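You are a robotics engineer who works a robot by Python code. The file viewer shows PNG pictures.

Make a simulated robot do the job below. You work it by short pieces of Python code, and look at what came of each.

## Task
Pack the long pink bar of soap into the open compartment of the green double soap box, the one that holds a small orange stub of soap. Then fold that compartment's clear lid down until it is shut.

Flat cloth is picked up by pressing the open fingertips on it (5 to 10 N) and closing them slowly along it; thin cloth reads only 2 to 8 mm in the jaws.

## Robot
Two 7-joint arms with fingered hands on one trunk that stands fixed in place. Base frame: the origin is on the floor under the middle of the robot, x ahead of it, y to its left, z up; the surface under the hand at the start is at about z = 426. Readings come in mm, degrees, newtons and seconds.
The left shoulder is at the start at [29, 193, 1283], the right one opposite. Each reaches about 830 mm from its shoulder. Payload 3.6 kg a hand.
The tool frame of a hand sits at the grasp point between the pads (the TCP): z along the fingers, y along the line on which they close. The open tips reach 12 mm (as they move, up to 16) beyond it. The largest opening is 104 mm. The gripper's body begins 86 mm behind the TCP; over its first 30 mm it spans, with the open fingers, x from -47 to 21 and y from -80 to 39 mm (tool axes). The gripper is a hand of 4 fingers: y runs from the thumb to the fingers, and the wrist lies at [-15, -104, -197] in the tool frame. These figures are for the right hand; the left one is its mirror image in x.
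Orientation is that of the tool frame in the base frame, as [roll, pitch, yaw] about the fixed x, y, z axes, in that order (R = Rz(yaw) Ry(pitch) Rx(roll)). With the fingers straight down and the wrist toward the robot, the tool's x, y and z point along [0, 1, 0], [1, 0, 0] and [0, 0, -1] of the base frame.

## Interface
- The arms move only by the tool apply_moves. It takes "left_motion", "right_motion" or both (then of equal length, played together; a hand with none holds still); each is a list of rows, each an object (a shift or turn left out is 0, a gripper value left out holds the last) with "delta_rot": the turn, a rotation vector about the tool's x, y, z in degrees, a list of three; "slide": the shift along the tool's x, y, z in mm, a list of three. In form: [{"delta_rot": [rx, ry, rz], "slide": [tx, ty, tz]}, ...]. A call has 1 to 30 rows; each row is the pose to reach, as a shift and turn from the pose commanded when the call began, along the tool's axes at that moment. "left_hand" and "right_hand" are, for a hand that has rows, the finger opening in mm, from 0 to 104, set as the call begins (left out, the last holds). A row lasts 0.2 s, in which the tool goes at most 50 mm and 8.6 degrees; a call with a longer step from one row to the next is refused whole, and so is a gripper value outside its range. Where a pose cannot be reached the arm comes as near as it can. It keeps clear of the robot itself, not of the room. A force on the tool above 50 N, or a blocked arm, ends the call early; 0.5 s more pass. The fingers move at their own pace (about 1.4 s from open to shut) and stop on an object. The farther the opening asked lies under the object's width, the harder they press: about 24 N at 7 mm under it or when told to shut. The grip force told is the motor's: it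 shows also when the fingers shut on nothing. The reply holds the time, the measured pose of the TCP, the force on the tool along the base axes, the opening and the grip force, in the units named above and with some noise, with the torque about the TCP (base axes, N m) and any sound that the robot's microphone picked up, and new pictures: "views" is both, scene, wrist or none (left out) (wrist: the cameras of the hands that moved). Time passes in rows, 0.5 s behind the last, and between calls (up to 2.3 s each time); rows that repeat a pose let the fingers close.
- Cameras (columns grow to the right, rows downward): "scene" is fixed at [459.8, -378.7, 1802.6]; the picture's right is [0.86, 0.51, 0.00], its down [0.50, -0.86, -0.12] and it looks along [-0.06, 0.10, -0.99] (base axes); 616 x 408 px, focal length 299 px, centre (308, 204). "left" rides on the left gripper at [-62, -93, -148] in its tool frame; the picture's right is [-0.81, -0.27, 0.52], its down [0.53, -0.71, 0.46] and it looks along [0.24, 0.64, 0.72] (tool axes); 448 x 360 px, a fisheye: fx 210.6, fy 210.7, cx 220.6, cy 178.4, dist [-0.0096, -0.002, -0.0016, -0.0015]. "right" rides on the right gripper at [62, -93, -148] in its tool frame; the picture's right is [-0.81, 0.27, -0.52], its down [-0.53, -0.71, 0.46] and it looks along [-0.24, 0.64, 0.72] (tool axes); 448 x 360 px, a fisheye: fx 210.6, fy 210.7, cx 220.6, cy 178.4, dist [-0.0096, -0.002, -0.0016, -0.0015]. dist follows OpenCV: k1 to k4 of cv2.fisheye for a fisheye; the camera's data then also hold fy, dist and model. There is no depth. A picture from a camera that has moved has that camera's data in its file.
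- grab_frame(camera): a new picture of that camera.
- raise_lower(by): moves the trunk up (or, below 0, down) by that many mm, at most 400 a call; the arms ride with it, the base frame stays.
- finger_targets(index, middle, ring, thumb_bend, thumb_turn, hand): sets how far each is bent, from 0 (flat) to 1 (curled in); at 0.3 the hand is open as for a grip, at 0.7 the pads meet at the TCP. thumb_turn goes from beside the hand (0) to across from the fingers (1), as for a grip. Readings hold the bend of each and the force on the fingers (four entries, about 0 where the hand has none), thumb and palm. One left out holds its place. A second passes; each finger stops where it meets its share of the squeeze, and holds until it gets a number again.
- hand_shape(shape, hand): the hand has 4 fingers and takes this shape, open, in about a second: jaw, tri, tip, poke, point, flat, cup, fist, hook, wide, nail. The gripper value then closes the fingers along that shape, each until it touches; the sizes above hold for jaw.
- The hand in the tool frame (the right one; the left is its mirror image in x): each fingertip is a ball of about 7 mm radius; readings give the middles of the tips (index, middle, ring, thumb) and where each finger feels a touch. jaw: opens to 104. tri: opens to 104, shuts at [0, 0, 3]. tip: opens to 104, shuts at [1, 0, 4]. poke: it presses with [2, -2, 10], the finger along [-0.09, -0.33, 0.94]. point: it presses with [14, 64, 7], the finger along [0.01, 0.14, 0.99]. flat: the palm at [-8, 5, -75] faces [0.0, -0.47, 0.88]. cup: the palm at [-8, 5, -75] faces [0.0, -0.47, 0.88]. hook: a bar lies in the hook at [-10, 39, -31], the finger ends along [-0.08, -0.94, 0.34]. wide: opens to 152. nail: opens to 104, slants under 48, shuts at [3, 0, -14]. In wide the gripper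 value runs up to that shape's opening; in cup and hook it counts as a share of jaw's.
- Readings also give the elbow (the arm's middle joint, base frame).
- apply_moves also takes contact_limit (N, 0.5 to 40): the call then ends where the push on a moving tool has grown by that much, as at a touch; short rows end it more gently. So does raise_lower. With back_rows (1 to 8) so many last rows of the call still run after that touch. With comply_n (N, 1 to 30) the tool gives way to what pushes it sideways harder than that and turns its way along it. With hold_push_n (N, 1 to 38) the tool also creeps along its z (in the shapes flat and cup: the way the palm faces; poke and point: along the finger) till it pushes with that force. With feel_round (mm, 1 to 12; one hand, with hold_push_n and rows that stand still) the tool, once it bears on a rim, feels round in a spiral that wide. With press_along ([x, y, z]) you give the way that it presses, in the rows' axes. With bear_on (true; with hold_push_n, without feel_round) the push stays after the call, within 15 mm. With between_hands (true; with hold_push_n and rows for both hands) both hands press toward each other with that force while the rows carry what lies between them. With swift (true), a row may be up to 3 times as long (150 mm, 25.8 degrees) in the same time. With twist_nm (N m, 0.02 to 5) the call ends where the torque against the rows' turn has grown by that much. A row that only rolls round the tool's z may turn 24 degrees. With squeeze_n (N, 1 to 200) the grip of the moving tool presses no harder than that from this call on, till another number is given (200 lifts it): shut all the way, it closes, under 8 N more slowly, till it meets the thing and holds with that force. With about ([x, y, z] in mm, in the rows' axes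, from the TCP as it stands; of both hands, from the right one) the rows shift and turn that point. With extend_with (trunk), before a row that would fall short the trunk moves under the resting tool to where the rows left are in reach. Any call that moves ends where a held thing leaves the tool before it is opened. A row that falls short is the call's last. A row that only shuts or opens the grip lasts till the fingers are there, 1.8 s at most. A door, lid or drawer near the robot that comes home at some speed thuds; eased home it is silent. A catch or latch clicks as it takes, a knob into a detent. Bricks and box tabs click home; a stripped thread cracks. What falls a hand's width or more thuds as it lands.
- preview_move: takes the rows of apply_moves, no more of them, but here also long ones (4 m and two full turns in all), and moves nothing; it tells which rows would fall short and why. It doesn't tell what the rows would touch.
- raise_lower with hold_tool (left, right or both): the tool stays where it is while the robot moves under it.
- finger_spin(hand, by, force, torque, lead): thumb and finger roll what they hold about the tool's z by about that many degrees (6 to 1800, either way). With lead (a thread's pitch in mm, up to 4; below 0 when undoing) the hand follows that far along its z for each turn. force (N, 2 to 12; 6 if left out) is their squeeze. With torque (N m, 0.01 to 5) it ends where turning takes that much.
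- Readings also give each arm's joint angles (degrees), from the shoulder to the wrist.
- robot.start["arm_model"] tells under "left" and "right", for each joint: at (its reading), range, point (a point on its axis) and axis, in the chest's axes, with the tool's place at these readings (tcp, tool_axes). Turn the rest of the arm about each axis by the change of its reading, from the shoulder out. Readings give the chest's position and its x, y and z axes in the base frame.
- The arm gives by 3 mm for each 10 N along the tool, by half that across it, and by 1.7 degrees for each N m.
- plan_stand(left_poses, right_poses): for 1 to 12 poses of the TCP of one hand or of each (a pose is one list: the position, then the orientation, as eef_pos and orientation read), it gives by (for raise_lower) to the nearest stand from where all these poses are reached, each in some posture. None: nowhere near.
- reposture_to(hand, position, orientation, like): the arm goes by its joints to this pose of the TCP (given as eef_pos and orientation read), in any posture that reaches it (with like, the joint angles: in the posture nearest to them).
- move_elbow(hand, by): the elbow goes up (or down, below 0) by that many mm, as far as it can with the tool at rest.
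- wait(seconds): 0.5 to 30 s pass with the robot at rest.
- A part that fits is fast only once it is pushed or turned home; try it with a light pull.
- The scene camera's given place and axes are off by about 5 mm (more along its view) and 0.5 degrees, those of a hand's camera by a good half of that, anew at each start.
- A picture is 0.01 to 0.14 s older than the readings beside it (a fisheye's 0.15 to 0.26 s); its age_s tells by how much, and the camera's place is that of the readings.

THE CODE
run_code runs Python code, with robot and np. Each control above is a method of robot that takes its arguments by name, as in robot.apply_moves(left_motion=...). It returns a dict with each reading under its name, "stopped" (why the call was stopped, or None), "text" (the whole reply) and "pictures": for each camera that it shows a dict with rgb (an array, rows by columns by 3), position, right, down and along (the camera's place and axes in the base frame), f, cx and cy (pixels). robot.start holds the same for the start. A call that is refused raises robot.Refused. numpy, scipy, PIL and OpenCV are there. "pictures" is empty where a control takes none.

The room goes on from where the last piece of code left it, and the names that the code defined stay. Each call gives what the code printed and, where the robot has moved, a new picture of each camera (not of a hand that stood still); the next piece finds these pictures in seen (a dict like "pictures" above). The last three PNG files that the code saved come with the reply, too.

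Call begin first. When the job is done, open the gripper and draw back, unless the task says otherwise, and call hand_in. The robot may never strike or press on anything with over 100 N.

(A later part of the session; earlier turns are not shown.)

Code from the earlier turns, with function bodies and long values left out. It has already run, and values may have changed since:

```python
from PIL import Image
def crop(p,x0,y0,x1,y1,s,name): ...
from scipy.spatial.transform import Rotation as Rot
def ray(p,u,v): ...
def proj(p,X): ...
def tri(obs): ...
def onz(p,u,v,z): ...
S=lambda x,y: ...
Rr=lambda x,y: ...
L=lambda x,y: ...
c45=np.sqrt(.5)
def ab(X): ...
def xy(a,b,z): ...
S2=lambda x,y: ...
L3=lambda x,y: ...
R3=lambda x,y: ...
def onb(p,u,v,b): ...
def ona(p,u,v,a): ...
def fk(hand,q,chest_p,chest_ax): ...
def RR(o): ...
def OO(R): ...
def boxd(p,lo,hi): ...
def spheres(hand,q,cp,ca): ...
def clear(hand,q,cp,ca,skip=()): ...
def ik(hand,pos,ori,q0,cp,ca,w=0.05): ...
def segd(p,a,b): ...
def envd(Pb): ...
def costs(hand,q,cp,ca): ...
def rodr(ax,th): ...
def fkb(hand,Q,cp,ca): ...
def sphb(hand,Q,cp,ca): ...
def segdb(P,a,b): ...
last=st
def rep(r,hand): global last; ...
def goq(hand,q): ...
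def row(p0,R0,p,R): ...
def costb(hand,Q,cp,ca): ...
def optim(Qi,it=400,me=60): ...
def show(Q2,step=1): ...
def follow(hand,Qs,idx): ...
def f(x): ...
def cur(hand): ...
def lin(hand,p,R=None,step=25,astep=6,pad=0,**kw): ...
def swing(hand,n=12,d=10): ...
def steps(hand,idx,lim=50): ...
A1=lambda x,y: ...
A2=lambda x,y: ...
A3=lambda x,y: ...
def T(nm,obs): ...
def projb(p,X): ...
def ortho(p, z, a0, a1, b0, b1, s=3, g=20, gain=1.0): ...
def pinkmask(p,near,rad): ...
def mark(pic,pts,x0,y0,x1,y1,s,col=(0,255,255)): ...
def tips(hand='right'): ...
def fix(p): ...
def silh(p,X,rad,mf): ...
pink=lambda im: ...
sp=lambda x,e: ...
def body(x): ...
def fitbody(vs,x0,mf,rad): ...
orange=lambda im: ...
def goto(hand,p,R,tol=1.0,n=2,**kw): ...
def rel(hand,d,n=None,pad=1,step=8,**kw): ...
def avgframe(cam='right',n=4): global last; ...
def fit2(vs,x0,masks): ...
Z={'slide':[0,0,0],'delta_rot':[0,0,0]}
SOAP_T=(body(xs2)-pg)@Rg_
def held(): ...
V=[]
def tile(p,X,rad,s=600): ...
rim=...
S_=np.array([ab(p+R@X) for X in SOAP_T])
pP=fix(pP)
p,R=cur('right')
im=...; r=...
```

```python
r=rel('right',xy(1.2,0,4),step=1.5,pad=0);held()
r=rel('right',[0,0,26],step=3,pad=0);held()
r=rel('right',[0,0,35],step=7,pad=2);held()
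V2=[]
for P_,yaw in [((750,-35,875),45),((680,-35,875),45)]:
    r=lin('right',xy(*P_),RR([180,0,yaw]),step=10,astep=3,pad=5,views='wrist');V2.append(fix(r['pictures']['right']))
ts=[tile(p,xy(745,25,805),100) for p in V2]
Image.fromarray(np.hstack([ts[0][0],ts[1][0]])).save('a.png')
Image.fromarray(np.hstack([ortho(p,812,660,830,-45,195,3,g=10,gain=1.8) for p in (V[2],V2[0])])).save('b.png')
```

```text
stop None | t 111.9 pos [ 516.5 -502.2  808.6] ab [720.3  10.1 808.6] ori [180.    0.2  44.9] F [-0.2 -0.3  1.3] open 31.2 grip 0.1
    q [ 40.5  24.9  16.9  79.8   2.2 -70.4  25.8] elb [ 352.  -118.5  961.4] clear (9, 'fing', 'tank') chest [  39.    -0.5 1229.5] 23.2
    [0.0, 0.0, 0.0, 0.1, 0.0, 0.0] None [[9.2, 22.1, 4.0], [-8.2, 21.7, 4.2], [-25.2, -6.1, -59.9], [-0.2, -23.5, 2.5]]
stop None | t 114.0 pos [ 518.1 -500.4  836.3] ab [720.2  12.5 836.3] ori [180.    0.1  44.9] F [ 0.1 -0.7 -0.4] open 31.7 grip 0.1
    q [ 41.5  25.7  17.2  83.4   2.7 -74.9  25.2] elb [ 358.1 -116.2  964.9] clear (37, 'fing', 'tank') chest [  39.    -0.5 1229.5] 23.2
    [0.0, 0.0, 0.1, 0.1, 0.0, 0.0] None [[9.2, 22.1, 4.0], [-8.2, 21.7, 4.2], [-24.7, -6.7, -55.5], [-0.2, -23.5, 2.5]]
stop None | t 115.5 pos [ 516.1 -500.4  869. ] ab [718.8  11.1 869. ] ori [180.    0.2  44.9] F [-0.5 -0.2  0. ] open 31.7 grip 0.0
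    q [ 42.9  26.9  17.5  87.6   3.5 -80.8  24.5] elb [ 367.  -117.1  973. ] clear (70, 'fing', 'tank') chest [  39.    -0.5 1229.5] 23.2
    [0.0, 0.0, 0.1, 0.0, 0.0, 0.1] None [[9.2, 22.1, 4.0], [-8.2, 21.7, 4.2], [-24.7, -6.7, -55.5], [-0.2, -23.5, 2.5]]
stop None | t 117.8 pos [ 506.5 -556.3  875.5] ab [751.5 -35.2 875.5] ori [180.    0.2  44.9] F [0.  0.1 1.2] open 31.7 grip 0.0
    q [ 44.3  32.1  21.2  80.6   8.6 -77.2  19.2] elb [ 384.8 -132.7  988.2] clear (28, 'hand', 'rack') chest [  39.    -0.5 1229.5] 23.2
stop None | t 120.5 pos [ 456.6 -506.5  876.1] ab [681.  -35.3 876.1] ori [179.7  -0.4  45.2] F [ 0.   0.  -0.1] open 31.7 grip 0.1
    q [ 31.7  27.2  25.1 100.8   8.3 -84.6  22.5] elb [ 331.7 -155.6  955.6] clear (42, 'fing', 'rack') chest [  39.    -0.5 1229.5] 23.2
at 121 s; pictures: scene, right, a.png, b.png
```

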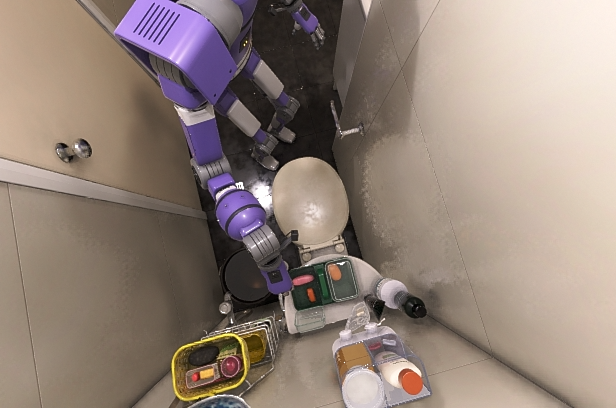

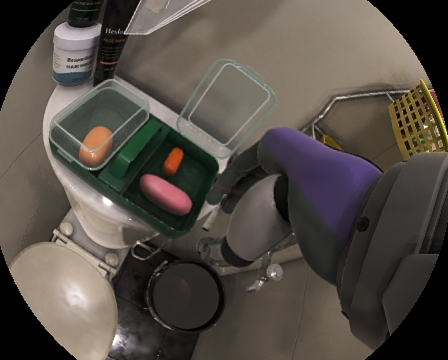

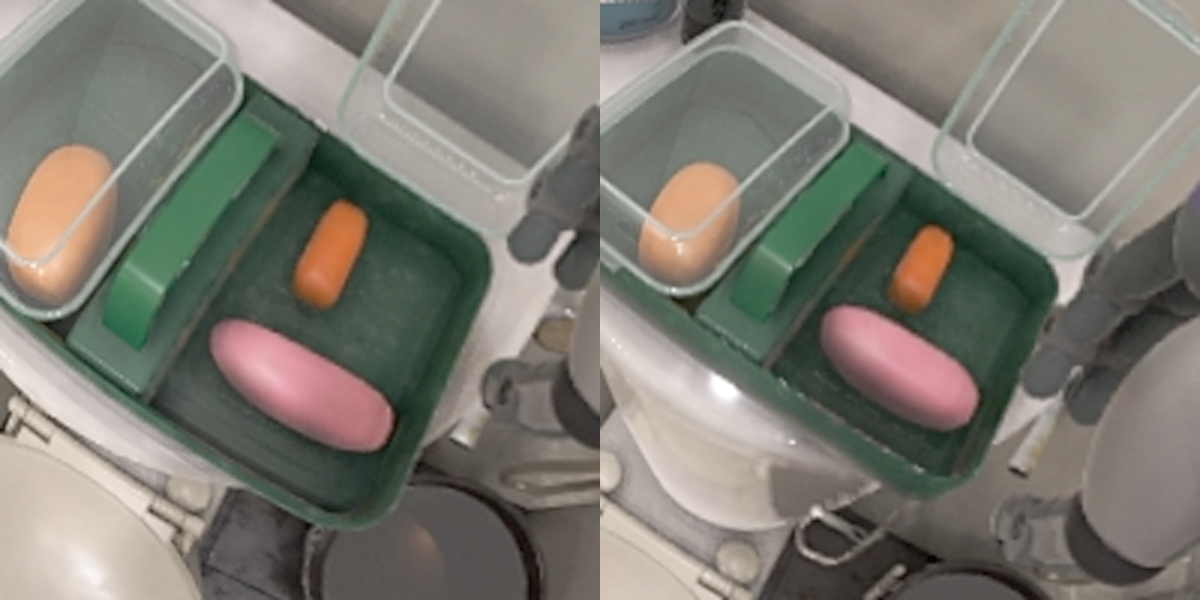

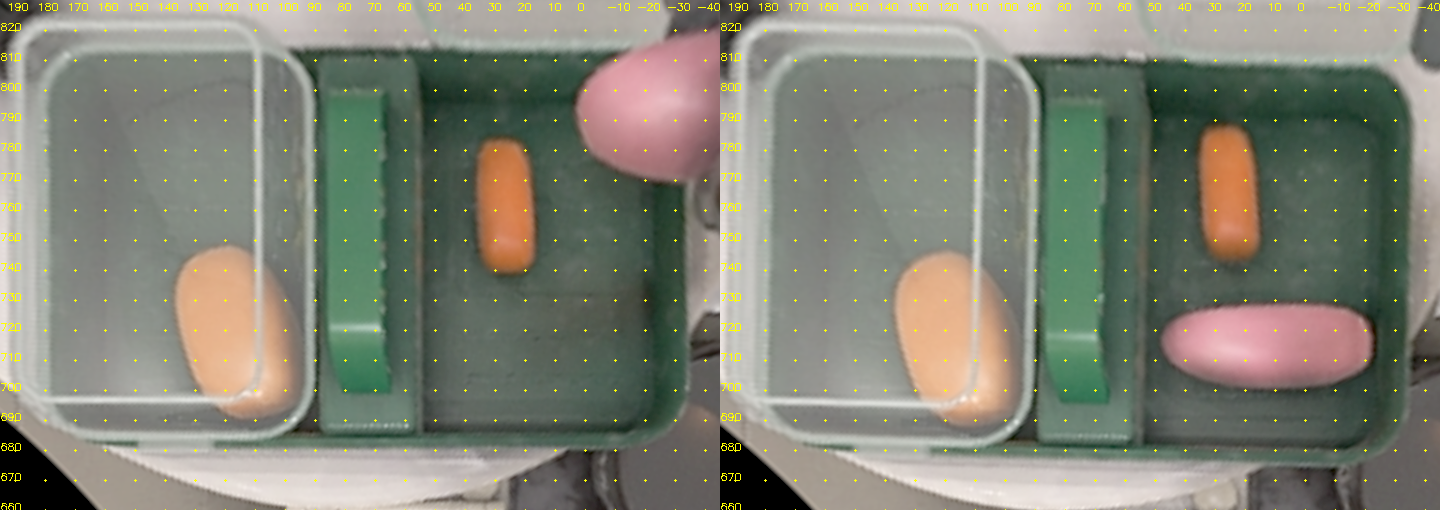

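```python
T('room corner seam',[S2(985,715),R3(855,132),L3(805,27)])
r=lin('right',xy(620,-30,900),RR([180,0,45]),step=10,astep=3,pad=5,right_hand=104,views='wrist');V2.append(fix(r['pictures']['right']))
r=lin('right',xy(730,-30,975),RR([180,0,45]),step=10,astep=3,pad=5,views='wrist');V2.append(fix(r['pictures']['right']))
def lidmodel(th,ha=809,hz=812,b0=10,yaw=-1.2,Lh=126,W=88,H=20,ins=7,rad=14):
    def rr(r0,r1,w,h,rad):
        o=[]
        for (cr,cw,a0) in [(r1-rad,w-rad,0),(r0+rad,w-rad,90),(r0+rad,-w+rad,180),(r1-rad,-w+rad,270)]:
            for t in np.radians(np.linspace(a0,a0+90,5)): o.append([cr+rad*np.cos(t),cw+rad*np.sin(t),h])
        o=np.array(o+o[:1]);return np.vstack([np.linspace(o[i],o[i+1],max(1,int(np.linalg.norm(o[i+1]-o[i])/4)),endpoint=False) for i in range(len(o)-1)])
    P=np.vstack([rr(0,Lh,W/2,0,rad),rr(ins,Lh-ins,W/2-ins,H,rad/2)]);t=np.radians(th)
    da=-P[:,0]*np.cos(t)+P[:,2]*np.sin(t);z=hz+P[:,0]*np.sin(t)+P[:,2]*np.cos(t);y=np.radians(yaw)
    A=ha+da*np.cos(y)-P[:,1]*np.sin(y);B=b0+P[:,1]*np.cos(y)+da*np.sin(y)
    return np.c_[(A+B)*c45,(B-A)*c45,z]
def lidview(p,Pm,X,rad=75,s=4,gain=1.0):
    u,v=proj(p,X);x0,y0=max(0,int(u)-rad),max(0,int(v)-rad)
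    return mark(p,[(x,.1) for x in Pm],x0,y0,x0+2*rad,y0+2*rad,s)
Pm=lidmodel(102)
ims=[lidview(p,Pm,xy(830,10,875),80) for p in V2]
Image.fromarray(np.vstack([np.hstack(ims[:2]),np.hstack(ims[2:])])).save('a.png')
```

```text
room corner seam [ 897.3  341.6 1200.5] [0.6 0.7 0.5]
stop None | t 123.0 pos [ 416.4 -457.5  899.3] ab [617.9 -29.1 899.3] ori [-179.8   -0.1   44.9] F [-0.8 -1.3 -0.3] open 98.1 grip 0.1
    q [ 25.9  23.9  25.8 117.1   6.8 -95.1  25.5] elb [ 304.1 -162.8  943.4] clear (88, 'fing', 'rack') chest [  39.    -0.5 1229.5] 23.2
stop None | t 126.9 pos [ 493.3 -539.   974.6] ab [729.9 -32.3 974.6] ori [-179.8   -0.1   44.9] F [0.6 0.1 0.3] open 98.1 grip 0.0
    q [ 49.   35.8  21.   93.1  10.7 -95.1  19.6] elb [ 404.5 -137.1 1010.5] clear (38, 'fing', 'rack') chest [  39.    -0.5 1229.5] 23.2
at 127 s; pictures: scene, right, a.png
```

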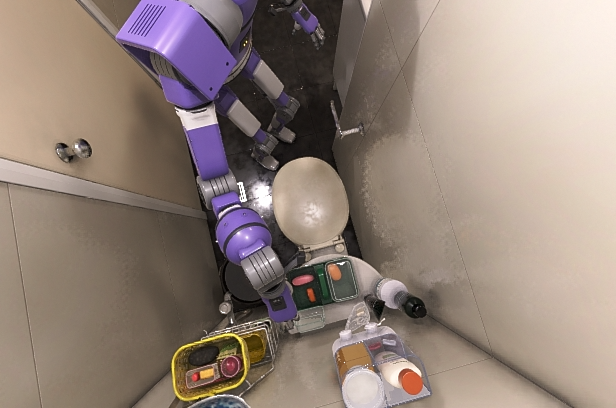

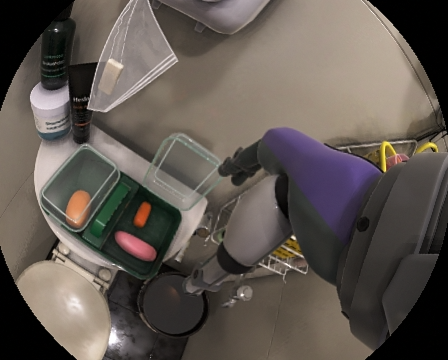

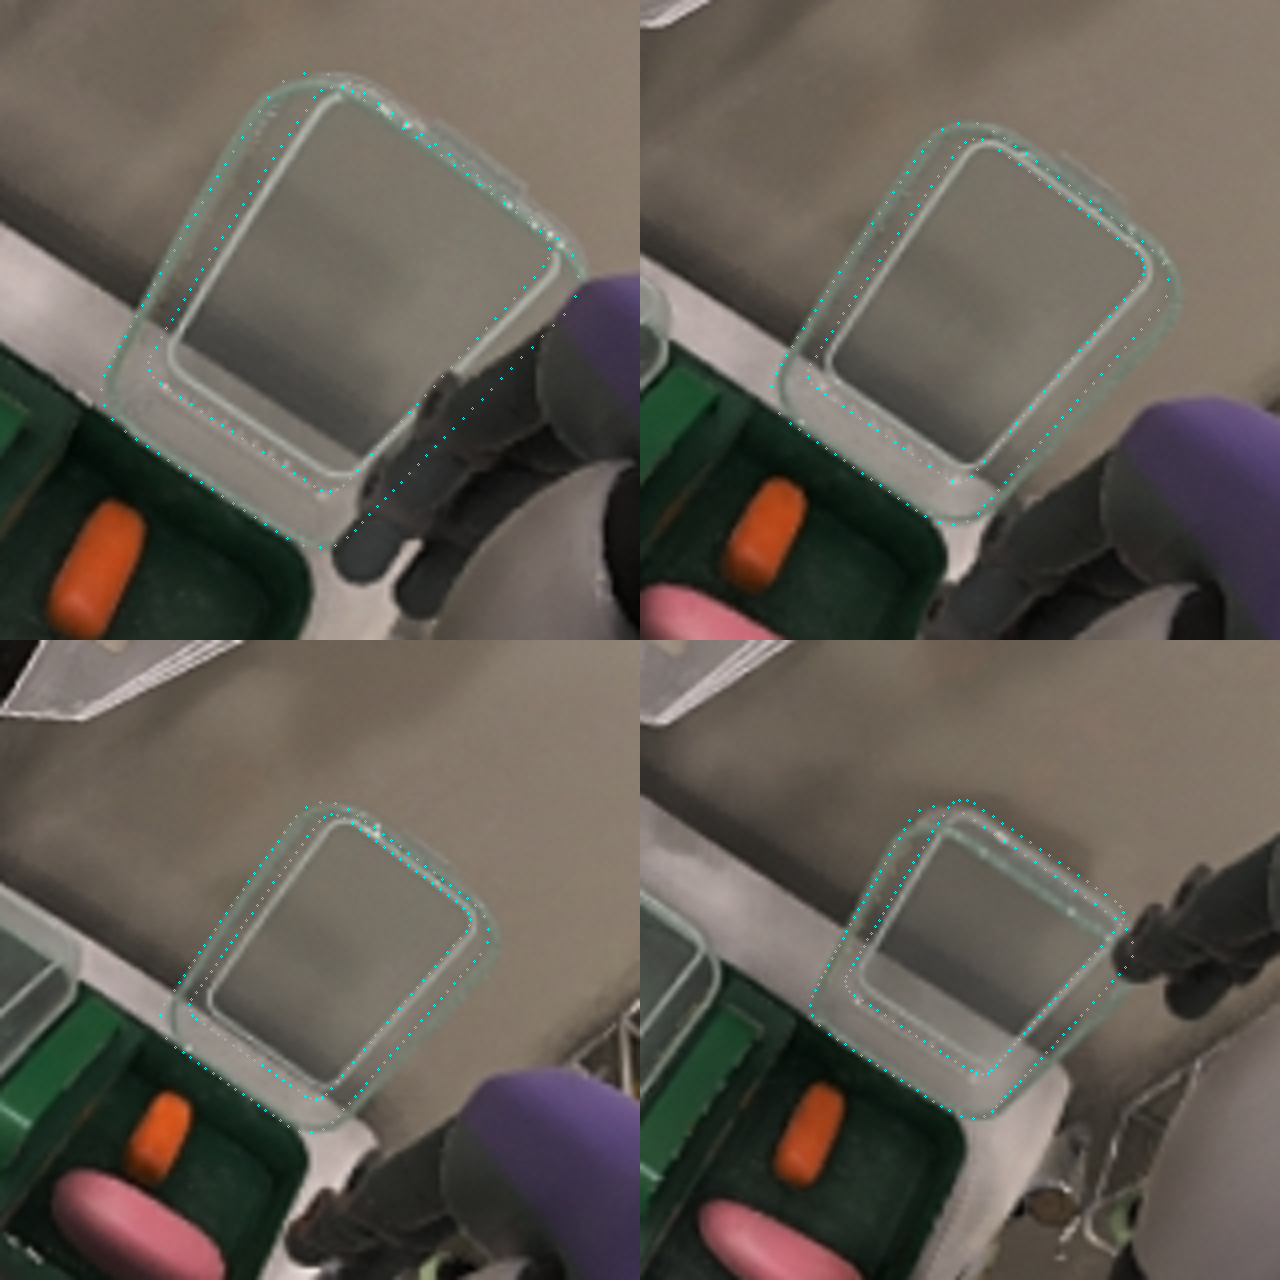

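```python
r=robot.hand_shape(shape='jaw',hand='right');rep(r,'right');print(r['right_fingertips'])
def Rt(tilt,yaw=44): return RR([180,0,yaw])@Rot.from_euler('x',-tilt,degrees=True).as_matrix()
print(ab(Rt(6)[:,2])*100,ab(Rt(6)[:,1])*100)
TIP=np.array([-11,59.5,4.])
def tipgo(a_,b_,z_,R,**kw):
    r=lin('right',xy(a_,b_,z_)-R@TIP,R,**kw)
    if not kw.get('preview'): print('    tips',[ab(t).round().tolist() for t in tips()],last['right_finger forces'],last.get('right_touch'),[l for l in r['text'].split('\n') if 'sound' in l or 'heard' in l or 'micro' in l])
    return r
tipgo(866,9,903,Rt(6),preview=True)
r=tipgo(800,9,975,Rt(6),step=10,astep=2)
r=tipgo(864,9,962,Rt(6),step=6,pad=5,contact_limit=3,views='wrist')
pH=fix(r['pictures']['right']);Pm=lidmodel(101,H=21,ins=10,b0=9)
Image.fromarray(mark(pH,[(x,.1) for x in Pm]+[(t,6) for t in tips()],110,100,330,310,5)).save('a.png')
```

```text
stop None | t 127.8 pos [ 493.3 -538.9  974.4] ab [729.9 -32.2 974.4] ori [-179.8   -0.1   44.9] F [-0.2  0.1  0.4] open 98.4 grip 0.1
    q [ 49.   35.8  21.   93.1  10.7 -95.1  19.6] elb [ 403.7 -133.3 1008.9] clear (38, 'fing', 'rack') chest [  39.    -0.5 1229.5] 23.2
[[5.8, 59.2, 3.5], [-11.0, 59.2, 4.5], [-26.4, 49.6, 1.8], [0.0, -59.0, 1.2]]
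[ 10.5  -0.2 -99.5] [99.4 -1.7 10.5]
every row is in reach
stop None | t 129.5 pos [ 542.7 -508.8  973.1] ab [743.5  24.  973.1] ori [174.1   0.3  44.3] F [-0.4 -0.6  0.5] open 98.4 grip 0.1
    q [ 52.3  31.5  13.5  92.    2.8 -89.2  25.1] elb [ 402.8 -108.4 1004.9] clear (39, 'fing', 'disp') chest [  39.    -0.5 1229.5] 23.2
    tips [[803.0, 29.0, 976.0], [803.0, 12.0, 975.0], [803.0, -5.0, 980.0], [685.0, 25.0, 965.0]] [0.1, 0.0, 0.1, 0.1, 0.0, 0.1] None []
stop None | t 133.2 pos [ 581.7 -553.4  960.4] ab [802.6  20.  960.4] ori [173.5   0.   44. ] F [ 0.  -0.1 -0.1] open 98.4 grip 0.1
    q [ 60.9  33.3  11.4  73.2   2.7 -77.7  22.7] elb [ 424.7  -91.4 1037.4] clear (14, 'fing', 'back') chest [  39.    -0.5 1229.5] 23.2
    tips [[862.0, 25.0, 964.0], [862.0, 8.0, 963.0], [862.0, -9.0, 968.0], [744.0, 21.0, 952.0]] [0.0, 0.0, 0.0, 0.0, 0.1, 0.1] None []
at 133 s; pictures: scene, right, a.png
```

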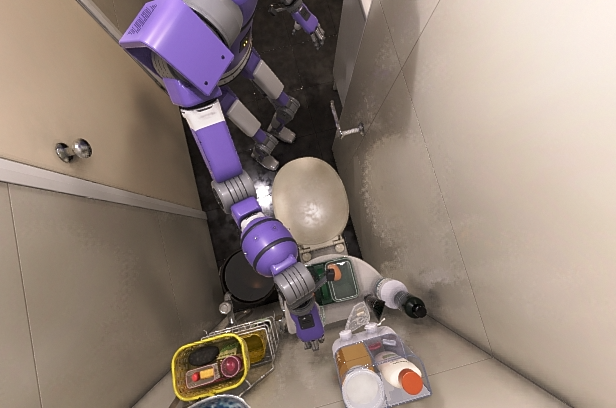

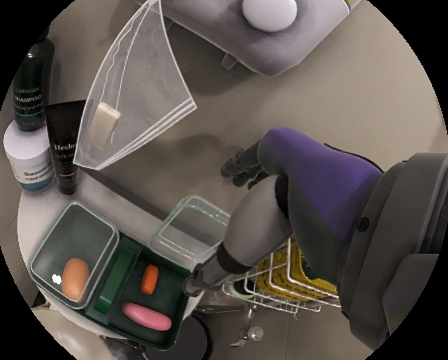

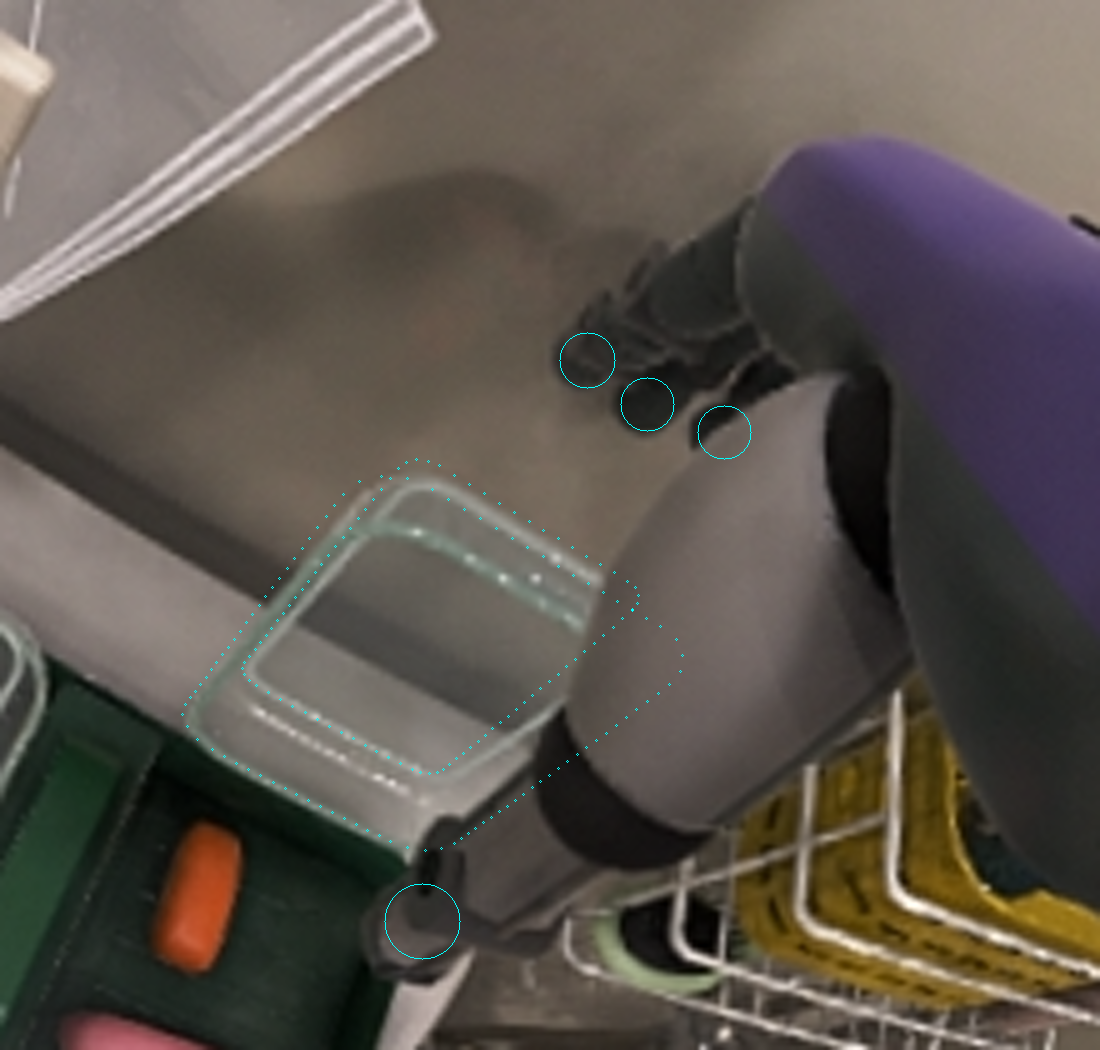

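```python
r=tipgo(863,8,903,Rt(6),step=4,pad=4,contact_limit=2,views='wrist')
def look(th,name='a.png'):
    pH=fix(r['pictures']['right']);Pm=lidmodel(th,H=20,ins=10,b0=8.5)
    Image.fromarray(mark(pH,[(x,.1) for x in Pm]+[(t,6) for t in tips()],70,100,330,330,4)).save(name)
look(99)
```

```text
stop None | t 137.2 pos [ 581.2 -554.9  901.1] ab [803.3  18.6 901.1] ori [174.   -0.2  43.9] F [ 0.7 -0.1  1.2] open 98.4 grip 0.1
    q [ 57.2  31.4  11.8  67.9   1.9 -69.3  24.2] elb [ 415.7  -90.7 1021.7] clear (13, 'fing', 'back') chest [  39.    -0.5 1229.5] 23.2
    tips [[863.0, 23.0, 904.0], [862.0, 6.0, 903.0], [862.0, -11.0, 908.0], [745.0, 20.0, 893.0]] [0.5, 0.0, 0.0, 0.1, 0.0, 0.1] None []
at 137 s; pictures: scene, right, a.png
```

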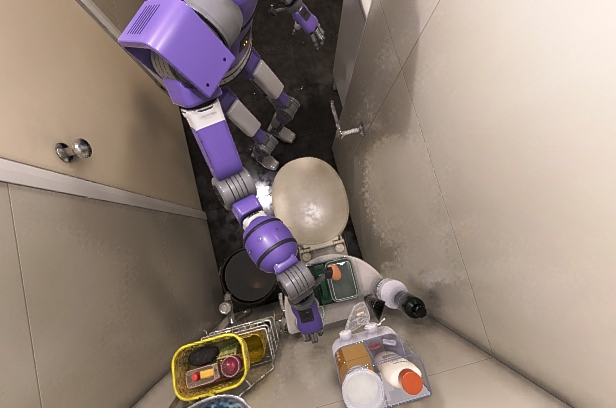

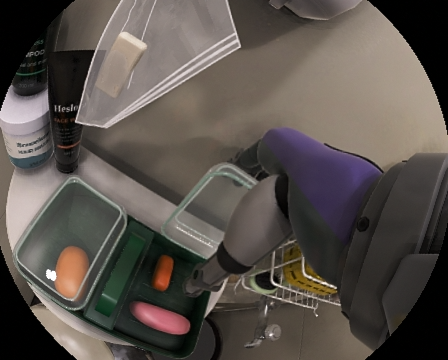

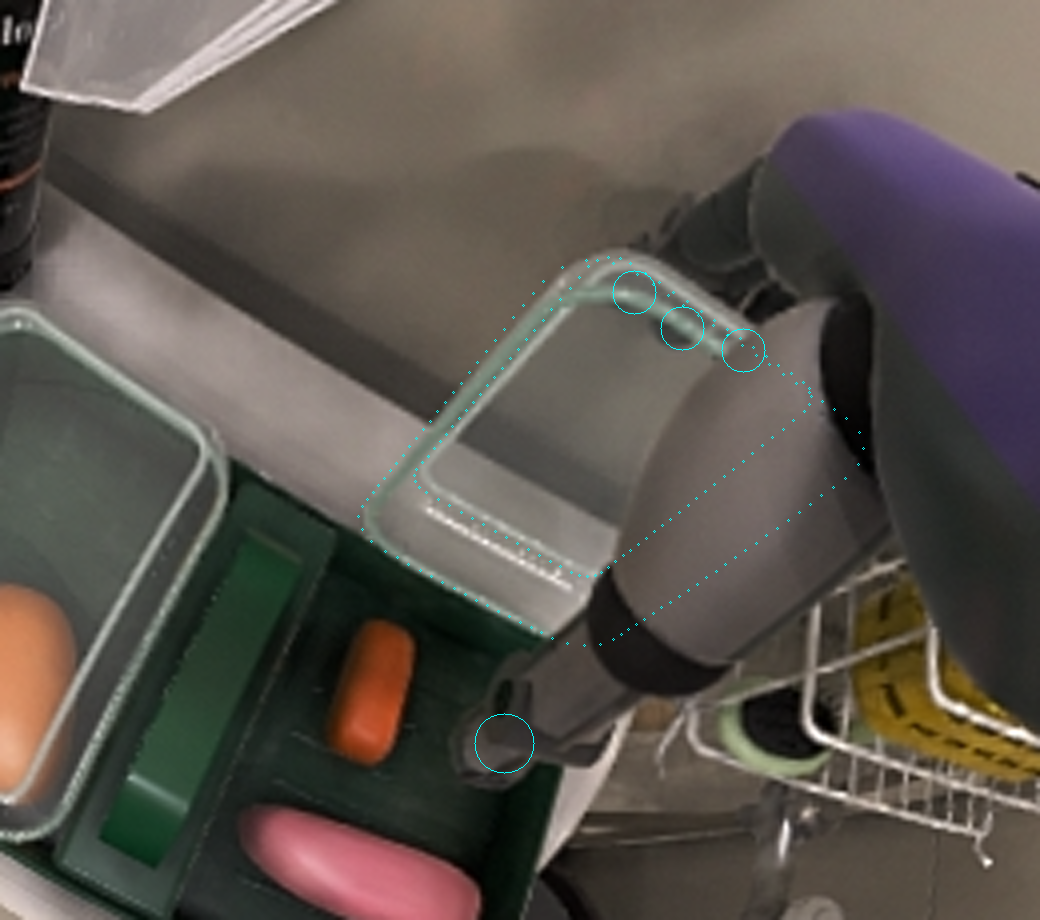

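```python
r=tipgo(845,8,906,Rt(6),step=2,pad=4,contact_limit=2.5,views='wrist');print(r.get('right_mean force'))
look(92)
```

```text
stop None | t 140.0 pos [ 571.6 -540.6  903.2] ab [786.4  21.9 903.2] ori [174.1   0.4  43.8] F [-0.6 -0.1 -0.2] open 98.4 grip 0.1
    q [ 54.   30.7  12.4  74.1   1.5 -72.8  25.3] elb [ 406.6  -99.  1007.3] clear (30, 'fing', 'back') chest [  39.    -0.5 1229.5] 23.2
    tips [[846.0, 26.0, 906.0], [846.0, 10.0, 905.0], [845.0, -7.0, 910.0], [728.0, 23.0, 896.0]] [0.2, 0.0, 0.1, 0.1, 0.0, 0.0] None []
[0.22, -0.06, 0.78]
at 140 s; pictures: scene, right, a.png
```

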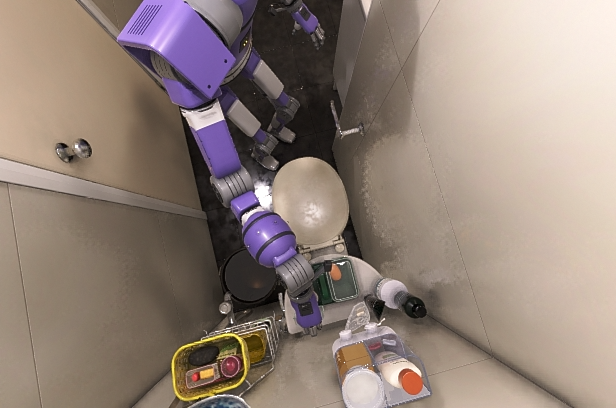

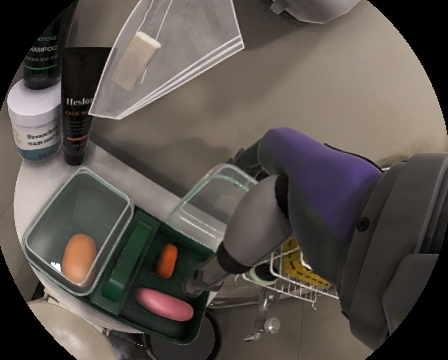

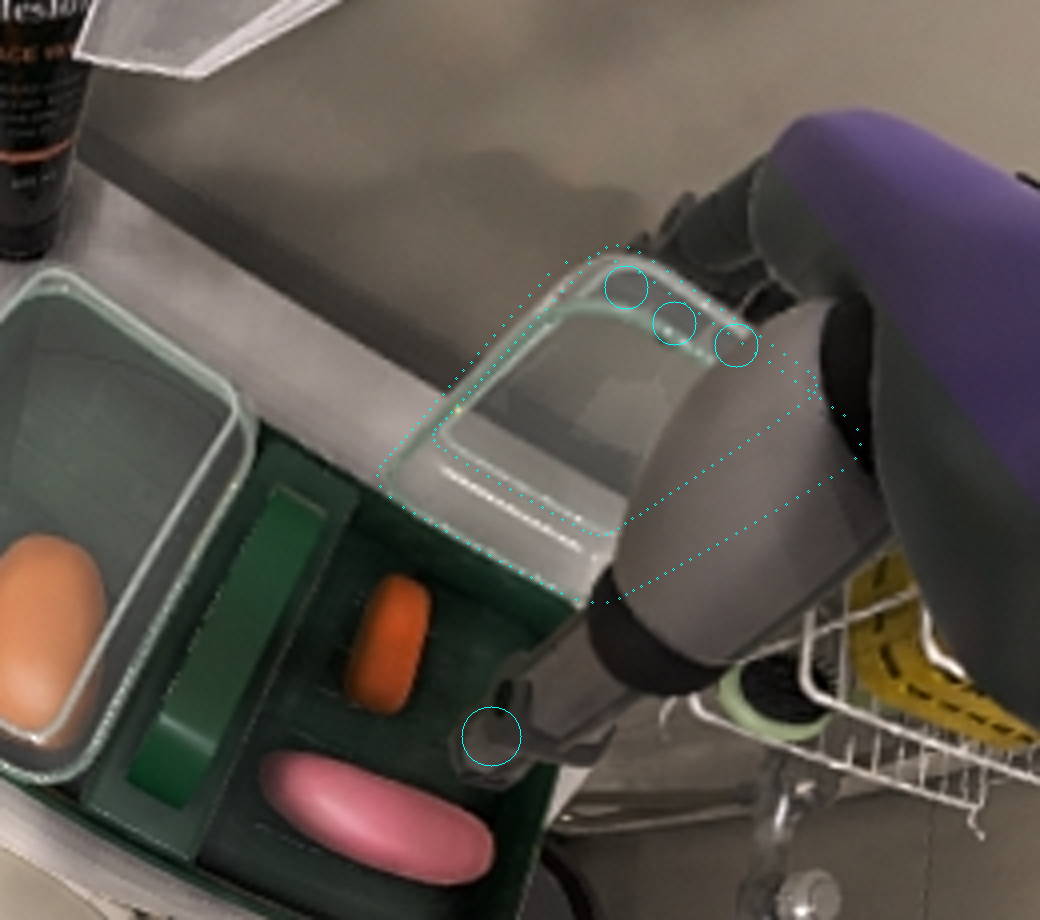

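```python
HA,HZ=809,812
def arc(ps0,ps1,rho0=102,rho1=102,step=2.5,tilt=6,b_=8,pad=4,**kw):
    p0,R0=cur('right');n=int(np.ceil(abs(ps1-ps0)/step));rows=[]
    for k in range(1,n+1):
        ps=np.radians(ps0+(ps1-ps0)*k/n);rho=rho0+(rho1-rho0)*k/n;R=Rt(tilt)
        rows.append(row(p0,R0,xy(HA-rho*np.cos(ps),b_,HZ+rho*np.sin(ps))-R@TIP,R))
    r=robot.apply_moves(right_motion=rows+[rows[-1]]*pad,**kw);rep(r,'right')
    print('    tips',[ab(t).round().tolist() for t in tips()],last['right_finger forces'],last.get('right_touch'),r.get('right_mean force'),[l for l in r['text'].split('\n') if not l.startswith(('left','right','chest','clock','trunk'))])
    return r
r=arc(111,80,contact_limit=2.5,views='wrist');look(62)
```

```text
stop None | t 143.6 pos [ 533.6 -504.6  911.8] ab [734.1  20.5 911.8] ori [174.   -0.1  44.3] F [-0.1  0.   1.2] open 98.4 grip 0.0
    q [ 44.3  28.6  15.2  91.5   1.7 -81.1  27.3] elb [ 374.2 -120.8  979.1] clear (84, 'fing', 'back') chest [  39.    -0.5 1229.5] 23.2
    tips [[793.0, 26.0, 915.0], [793.0, 9.0, 913.0], [793.0, -8.0, 919.0], [675.0, 21.0, 904.0]] [0.0, 0.0, 0.1, 0.1, 0.0, 0.1] None [0.04, 0.02, -0.09] []
at 144 s; pictures: scene, right, a.png
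```

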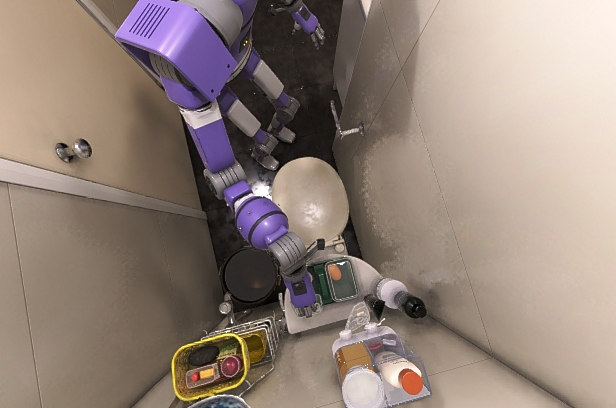

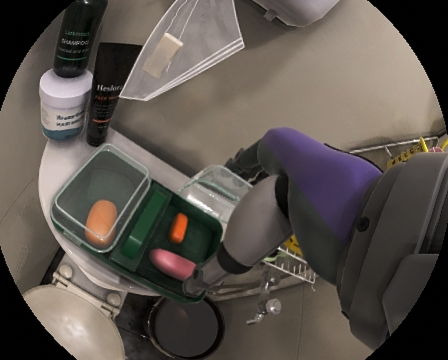

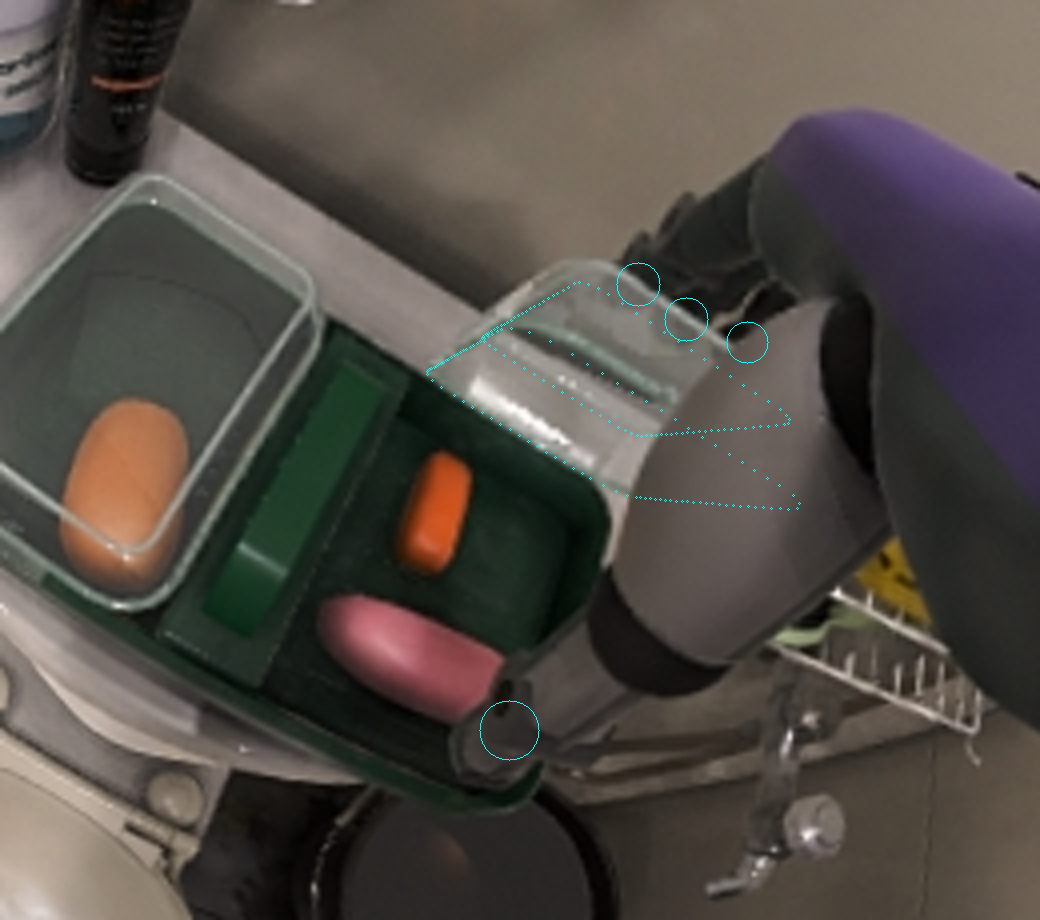

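```python
r=arc(80,28,b_=11,contact_limit=2.5,views='wrist');look(13)
```

```text
stop None | t 148.9 pos [ 480.5 -449.2  856.3] ab [657.4  22.1 856.3] ori [173.9   0.   43.9] F [0.7 0.1 0.7] open 97.9 grip 0.0
    q [ 29.9  21.5  15.7 104.9  -3.5 -80.2  32.9] elb [ 307.3 -139.3  941. ] clear (63, 'fing', 'tank') chest [  39.    -0.5 1229.5] 23.2
    tips [[716.0, 27.0, 860.0], [717.0, 10.0, 858.0], [716.0, -7.0, 863.0], [599.0, 23.0, 848.0]] [0.0, 0.0, 0.0, 0.0, 0.2, 0.0] None [-0.07, -0.05, 0.21] []
at 149 s; pictures: scene, right, a.png
```

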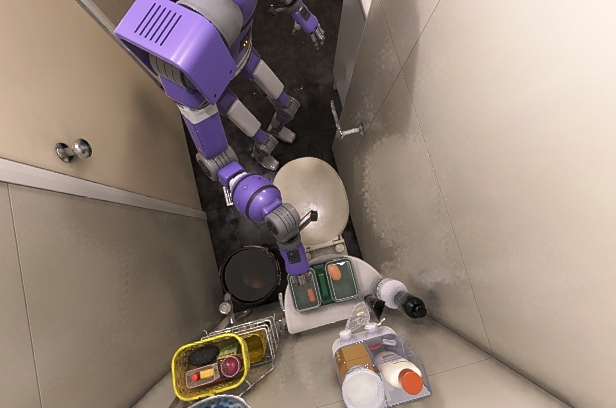

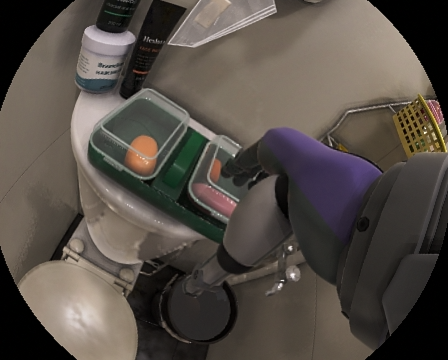

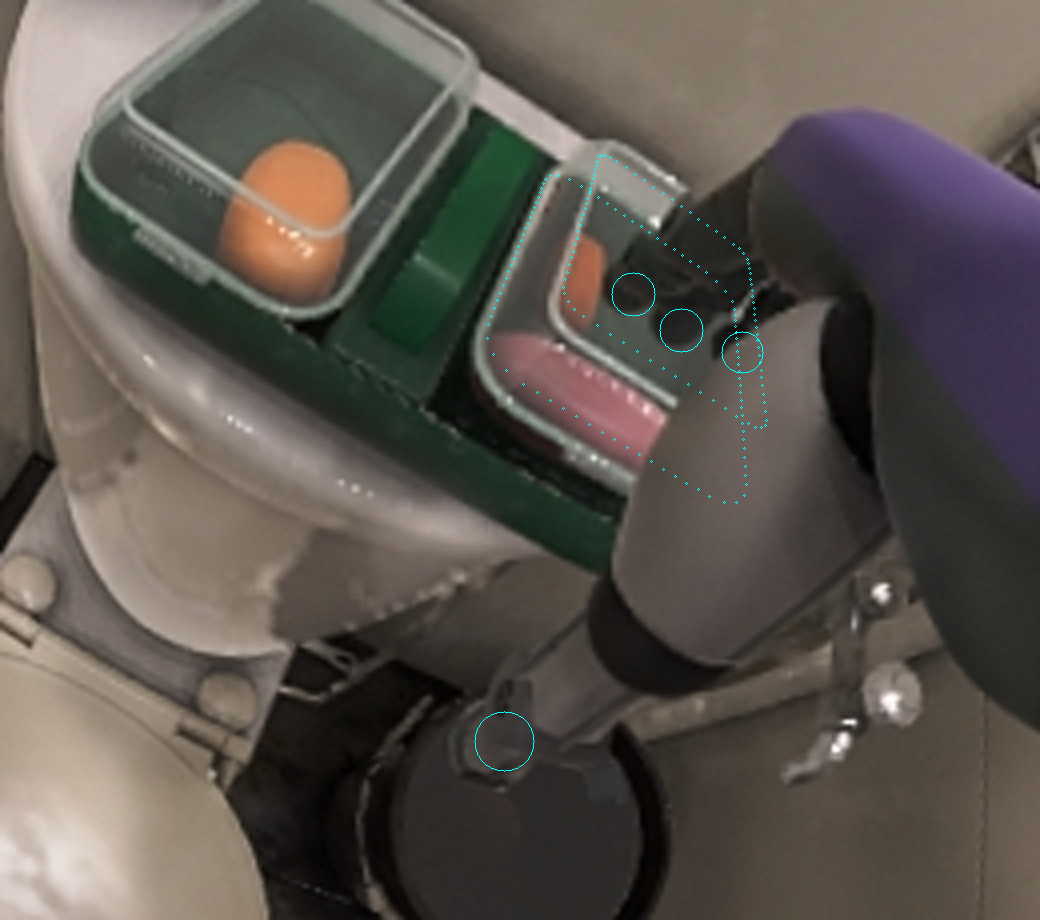

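```python
def info(r): print('    tips',[ab(t).round(1).tolist() for t in tips()],last['right_finger forces'],last.get('right_touch'),r.get('right_mean force'),[l for l in r['text'].split('\n') if not l.startswith(('left','right','chest','clock','trunk'))])
r=rel('right',xy(-3,2,-14),step=2,pad=0,contact_limit=3);info(r)
if not r['stopped']:
    r=rel('right',xy(-1.5,0,-16),step=0.8,pad=2,contact_limit=3);info(r)
r=robot.wait(seconds=0.6);rep(r,'right');info(r);r=robot.grab_frame(camera='right');look(0)
```

```text
stop None | t 150.7 pos [ 480.  -445.6  843.9] ab [654.5  24.3 843.9] ori [173.9   0.   43.9] F [ 0.3 -1.1  0.2] open 97.9 grip 0.0
    q [ 28.7  21.5  14.8 104.   -3.9 -78.4  34.5] elb [ 301.9 -141.4  936.5] clear (50, 'fing', 'tank') chest [  39.    -0.5 1229.4] 23.2
    tips [[712.6, 29.5, 847.8], [713.6, 12.2, 845.7], [713.5, -4.9, 851.0], [595.8, 25.6, 836.0]] [0.0, 0.2, 0.1, 0.1, 0.0, 0.0] None None ['heard: thud']
stop stopped in row 3 (right hand): the force on the tool changed by as much as was asked; the commanded pose now lies on the row's line, as far along as the tool got | t 151.8 pos [ 479.9 -445.3  843.5] ab [654.2  24.5 843.5] ori [173.8  -0.1  43.8] F [0.3 0.6 1.2] open 97.9 grip 0.0
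    q [ 28.6  21.4  14.8 104.1  -4.1 -78.2  34.6] elb [ 300.2 -141.1  937.1] clear (50, 'fing', 'tank') chest [  38.9   -0.3 1229.4] 23.2
    tips [[712.3, 29.5, 847.5], [713.3, 12.2, 845.4], [713.2, -4.9, 850.6], [595.5, 25.8, 835.5]] [0.1, 1.0, 0.1, 0.0, 0.1, 0.0] [None, [-9.5, 61.3, 12.0], None, None] None ["stopped in row 3 (right hand): the force on the tool changed by as much as was asked; the commanded pose now lies on the row's line, as far along as the tool got"]
stop None | t 152.4 pos [ 480.1 -445.6  843.4] ab [654.6  24.4 843.4] ori [173.8  -0.1  43.8] F [ 0.  -0.4  0.8] open 97.7 grip 0.1
    q [ 28.7  21.4  14.8 104.   -4.  -78.2  34.5] elb [ 302.9 -142.5  938.7] clear (50, 'fing', 'tank') chest [  39.    -0.5 1229.4] 23.2
    tips [[712.7, 29.5, 847.4], [713.7, 12.2, 845.3], [713.5, -5.0, 850.5], [595.9, 25.7, 835.4]] [0.1, 0.8, 0.1, 0.0, 0.0, 0.0] [None, [-8.3, 61.6, 10.7], None, None] [0.11, -0.11, 0.99] []
at 152 s; pictures: scene, right, a.png
```

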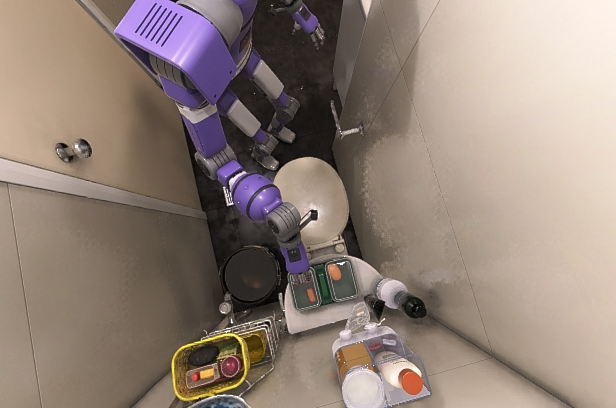

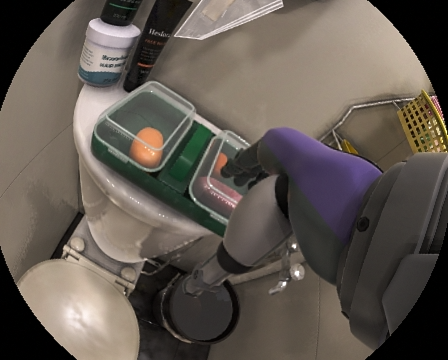

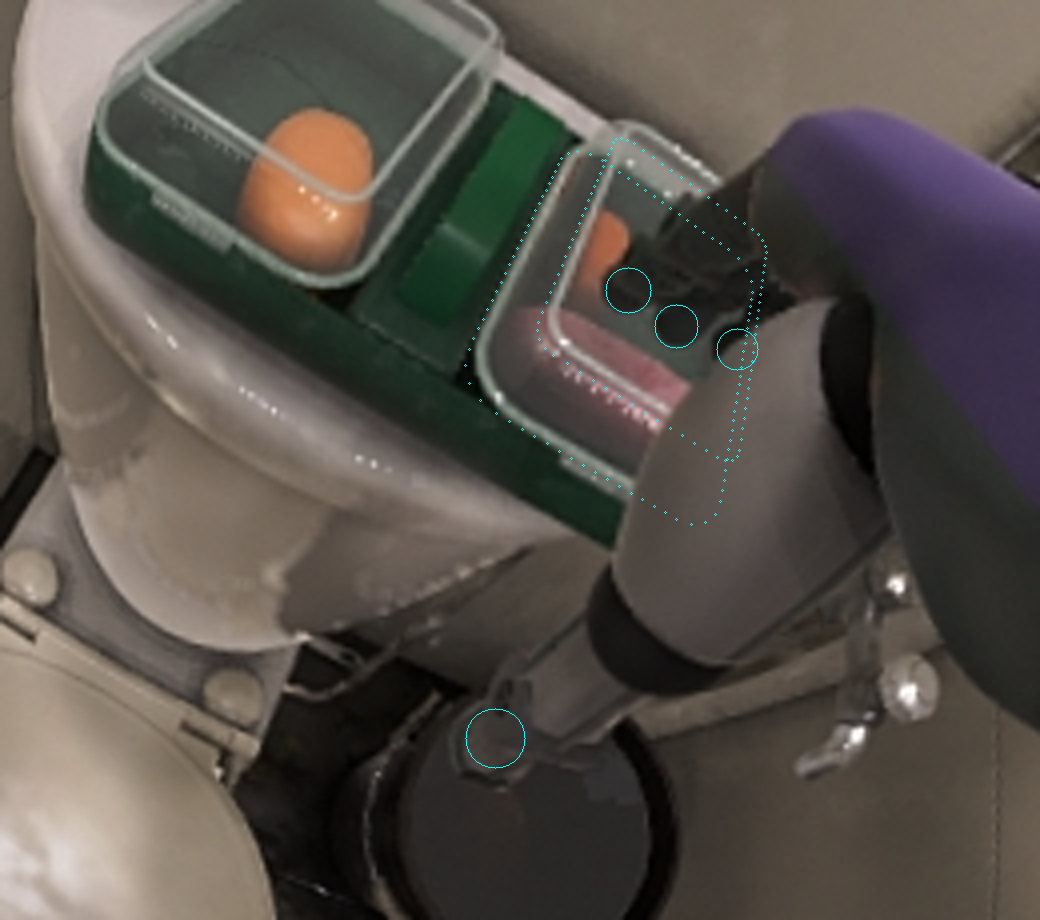

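```python
r=rel('right',[0,0,35],step=5,pad=0)
V3=[]
for P_,R_ in [((700,-35,880),Rt(0,45)),((620,-20,860),Rt(0,45)),((585,5,800),Rt(20,45))]:
    r=lin('right',xy(*P_),R_,step=10,astep=3,pad=5,views='wrist');V3.append(fix(r['pictures']['right']))
ts=[tile(p,xy(720,70,815),110,700) for p in V3]
Image.fromarray(np.hstack([ts[0][0],ts[1][0]])).save('a.png');Image.fromarray(tile(V3[2],xy(700,70,815),110,1100)[0]).save('b.png')
Image.fromarray(np.vstack([ortho(p,814,660,850,-50,210,3,g=10,gain=1.6) for p in V3[:2]])).save('c.png')
```

```text
stop None | t 155.0 pos [ 477.8 -446.5  879.1] ab [653.6  22.1 879.1] ori [173.9  -0.1  43.7] F [0.2 0.1 0.3] open 98.3 grip 0.0
    q [ 30.7  22.8  15.6 108.1  -2.4 -84.4  32.9] elb [ 312.5 -139.3  944.1] clear (85, 'fing', 'tank') chest [  39.    -0.5 1229.5] 23.2
stop None | t 157.7 pos [ 472.8 -518.8  879.7] ab [701.2 -32.5 879.7] ori [-179.7   -0.2   45. ] F [ 0.3 -0.5 -0.5] open 98.3 grip 0.1
    q [ 35.   30.6  22.5  95.3   9.9 -83.6  23.8] elb [ 349.8 -157.8  969.6] clear (36, 'fing', 'rack') chest [  39.    -0.5 1229.4] 23.2
stop None | t 160.6 pos [ 424.7 -452.9  860.5] ab [620.6 -19.9 860.5] ori [-179.9    0.2   45. ] F [0.5 0.  0.1] open 98.3 grip 0.0
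    q [ 23.4  23.3  22.4 112.5   5.3 -87.8  28.7] elb [ 289.4 -171.8  937.2] clear (61, 'fing', 'tank') chest [  39.    -0.5 1229.4] 23.2
stop None | t 163.3 pos [ 414.8 -410.4  799.7] ab [583.5   3.1 799.7] ori [160.1   0.1  45. ] F [-0.1 -0.2 -0.1] open 98.3 grip 0.0
    q [  7.6  12.1  12.6 114.4 -23.5 -57.5  46.8] elb [ 187.9 -182.1  920.4] clear (29, 'fing', 'tank') chest [  38.9   -0.5 1229.8] 23.1
at 163 s; pictures: scene, right, a.png, b.png, c.png
```

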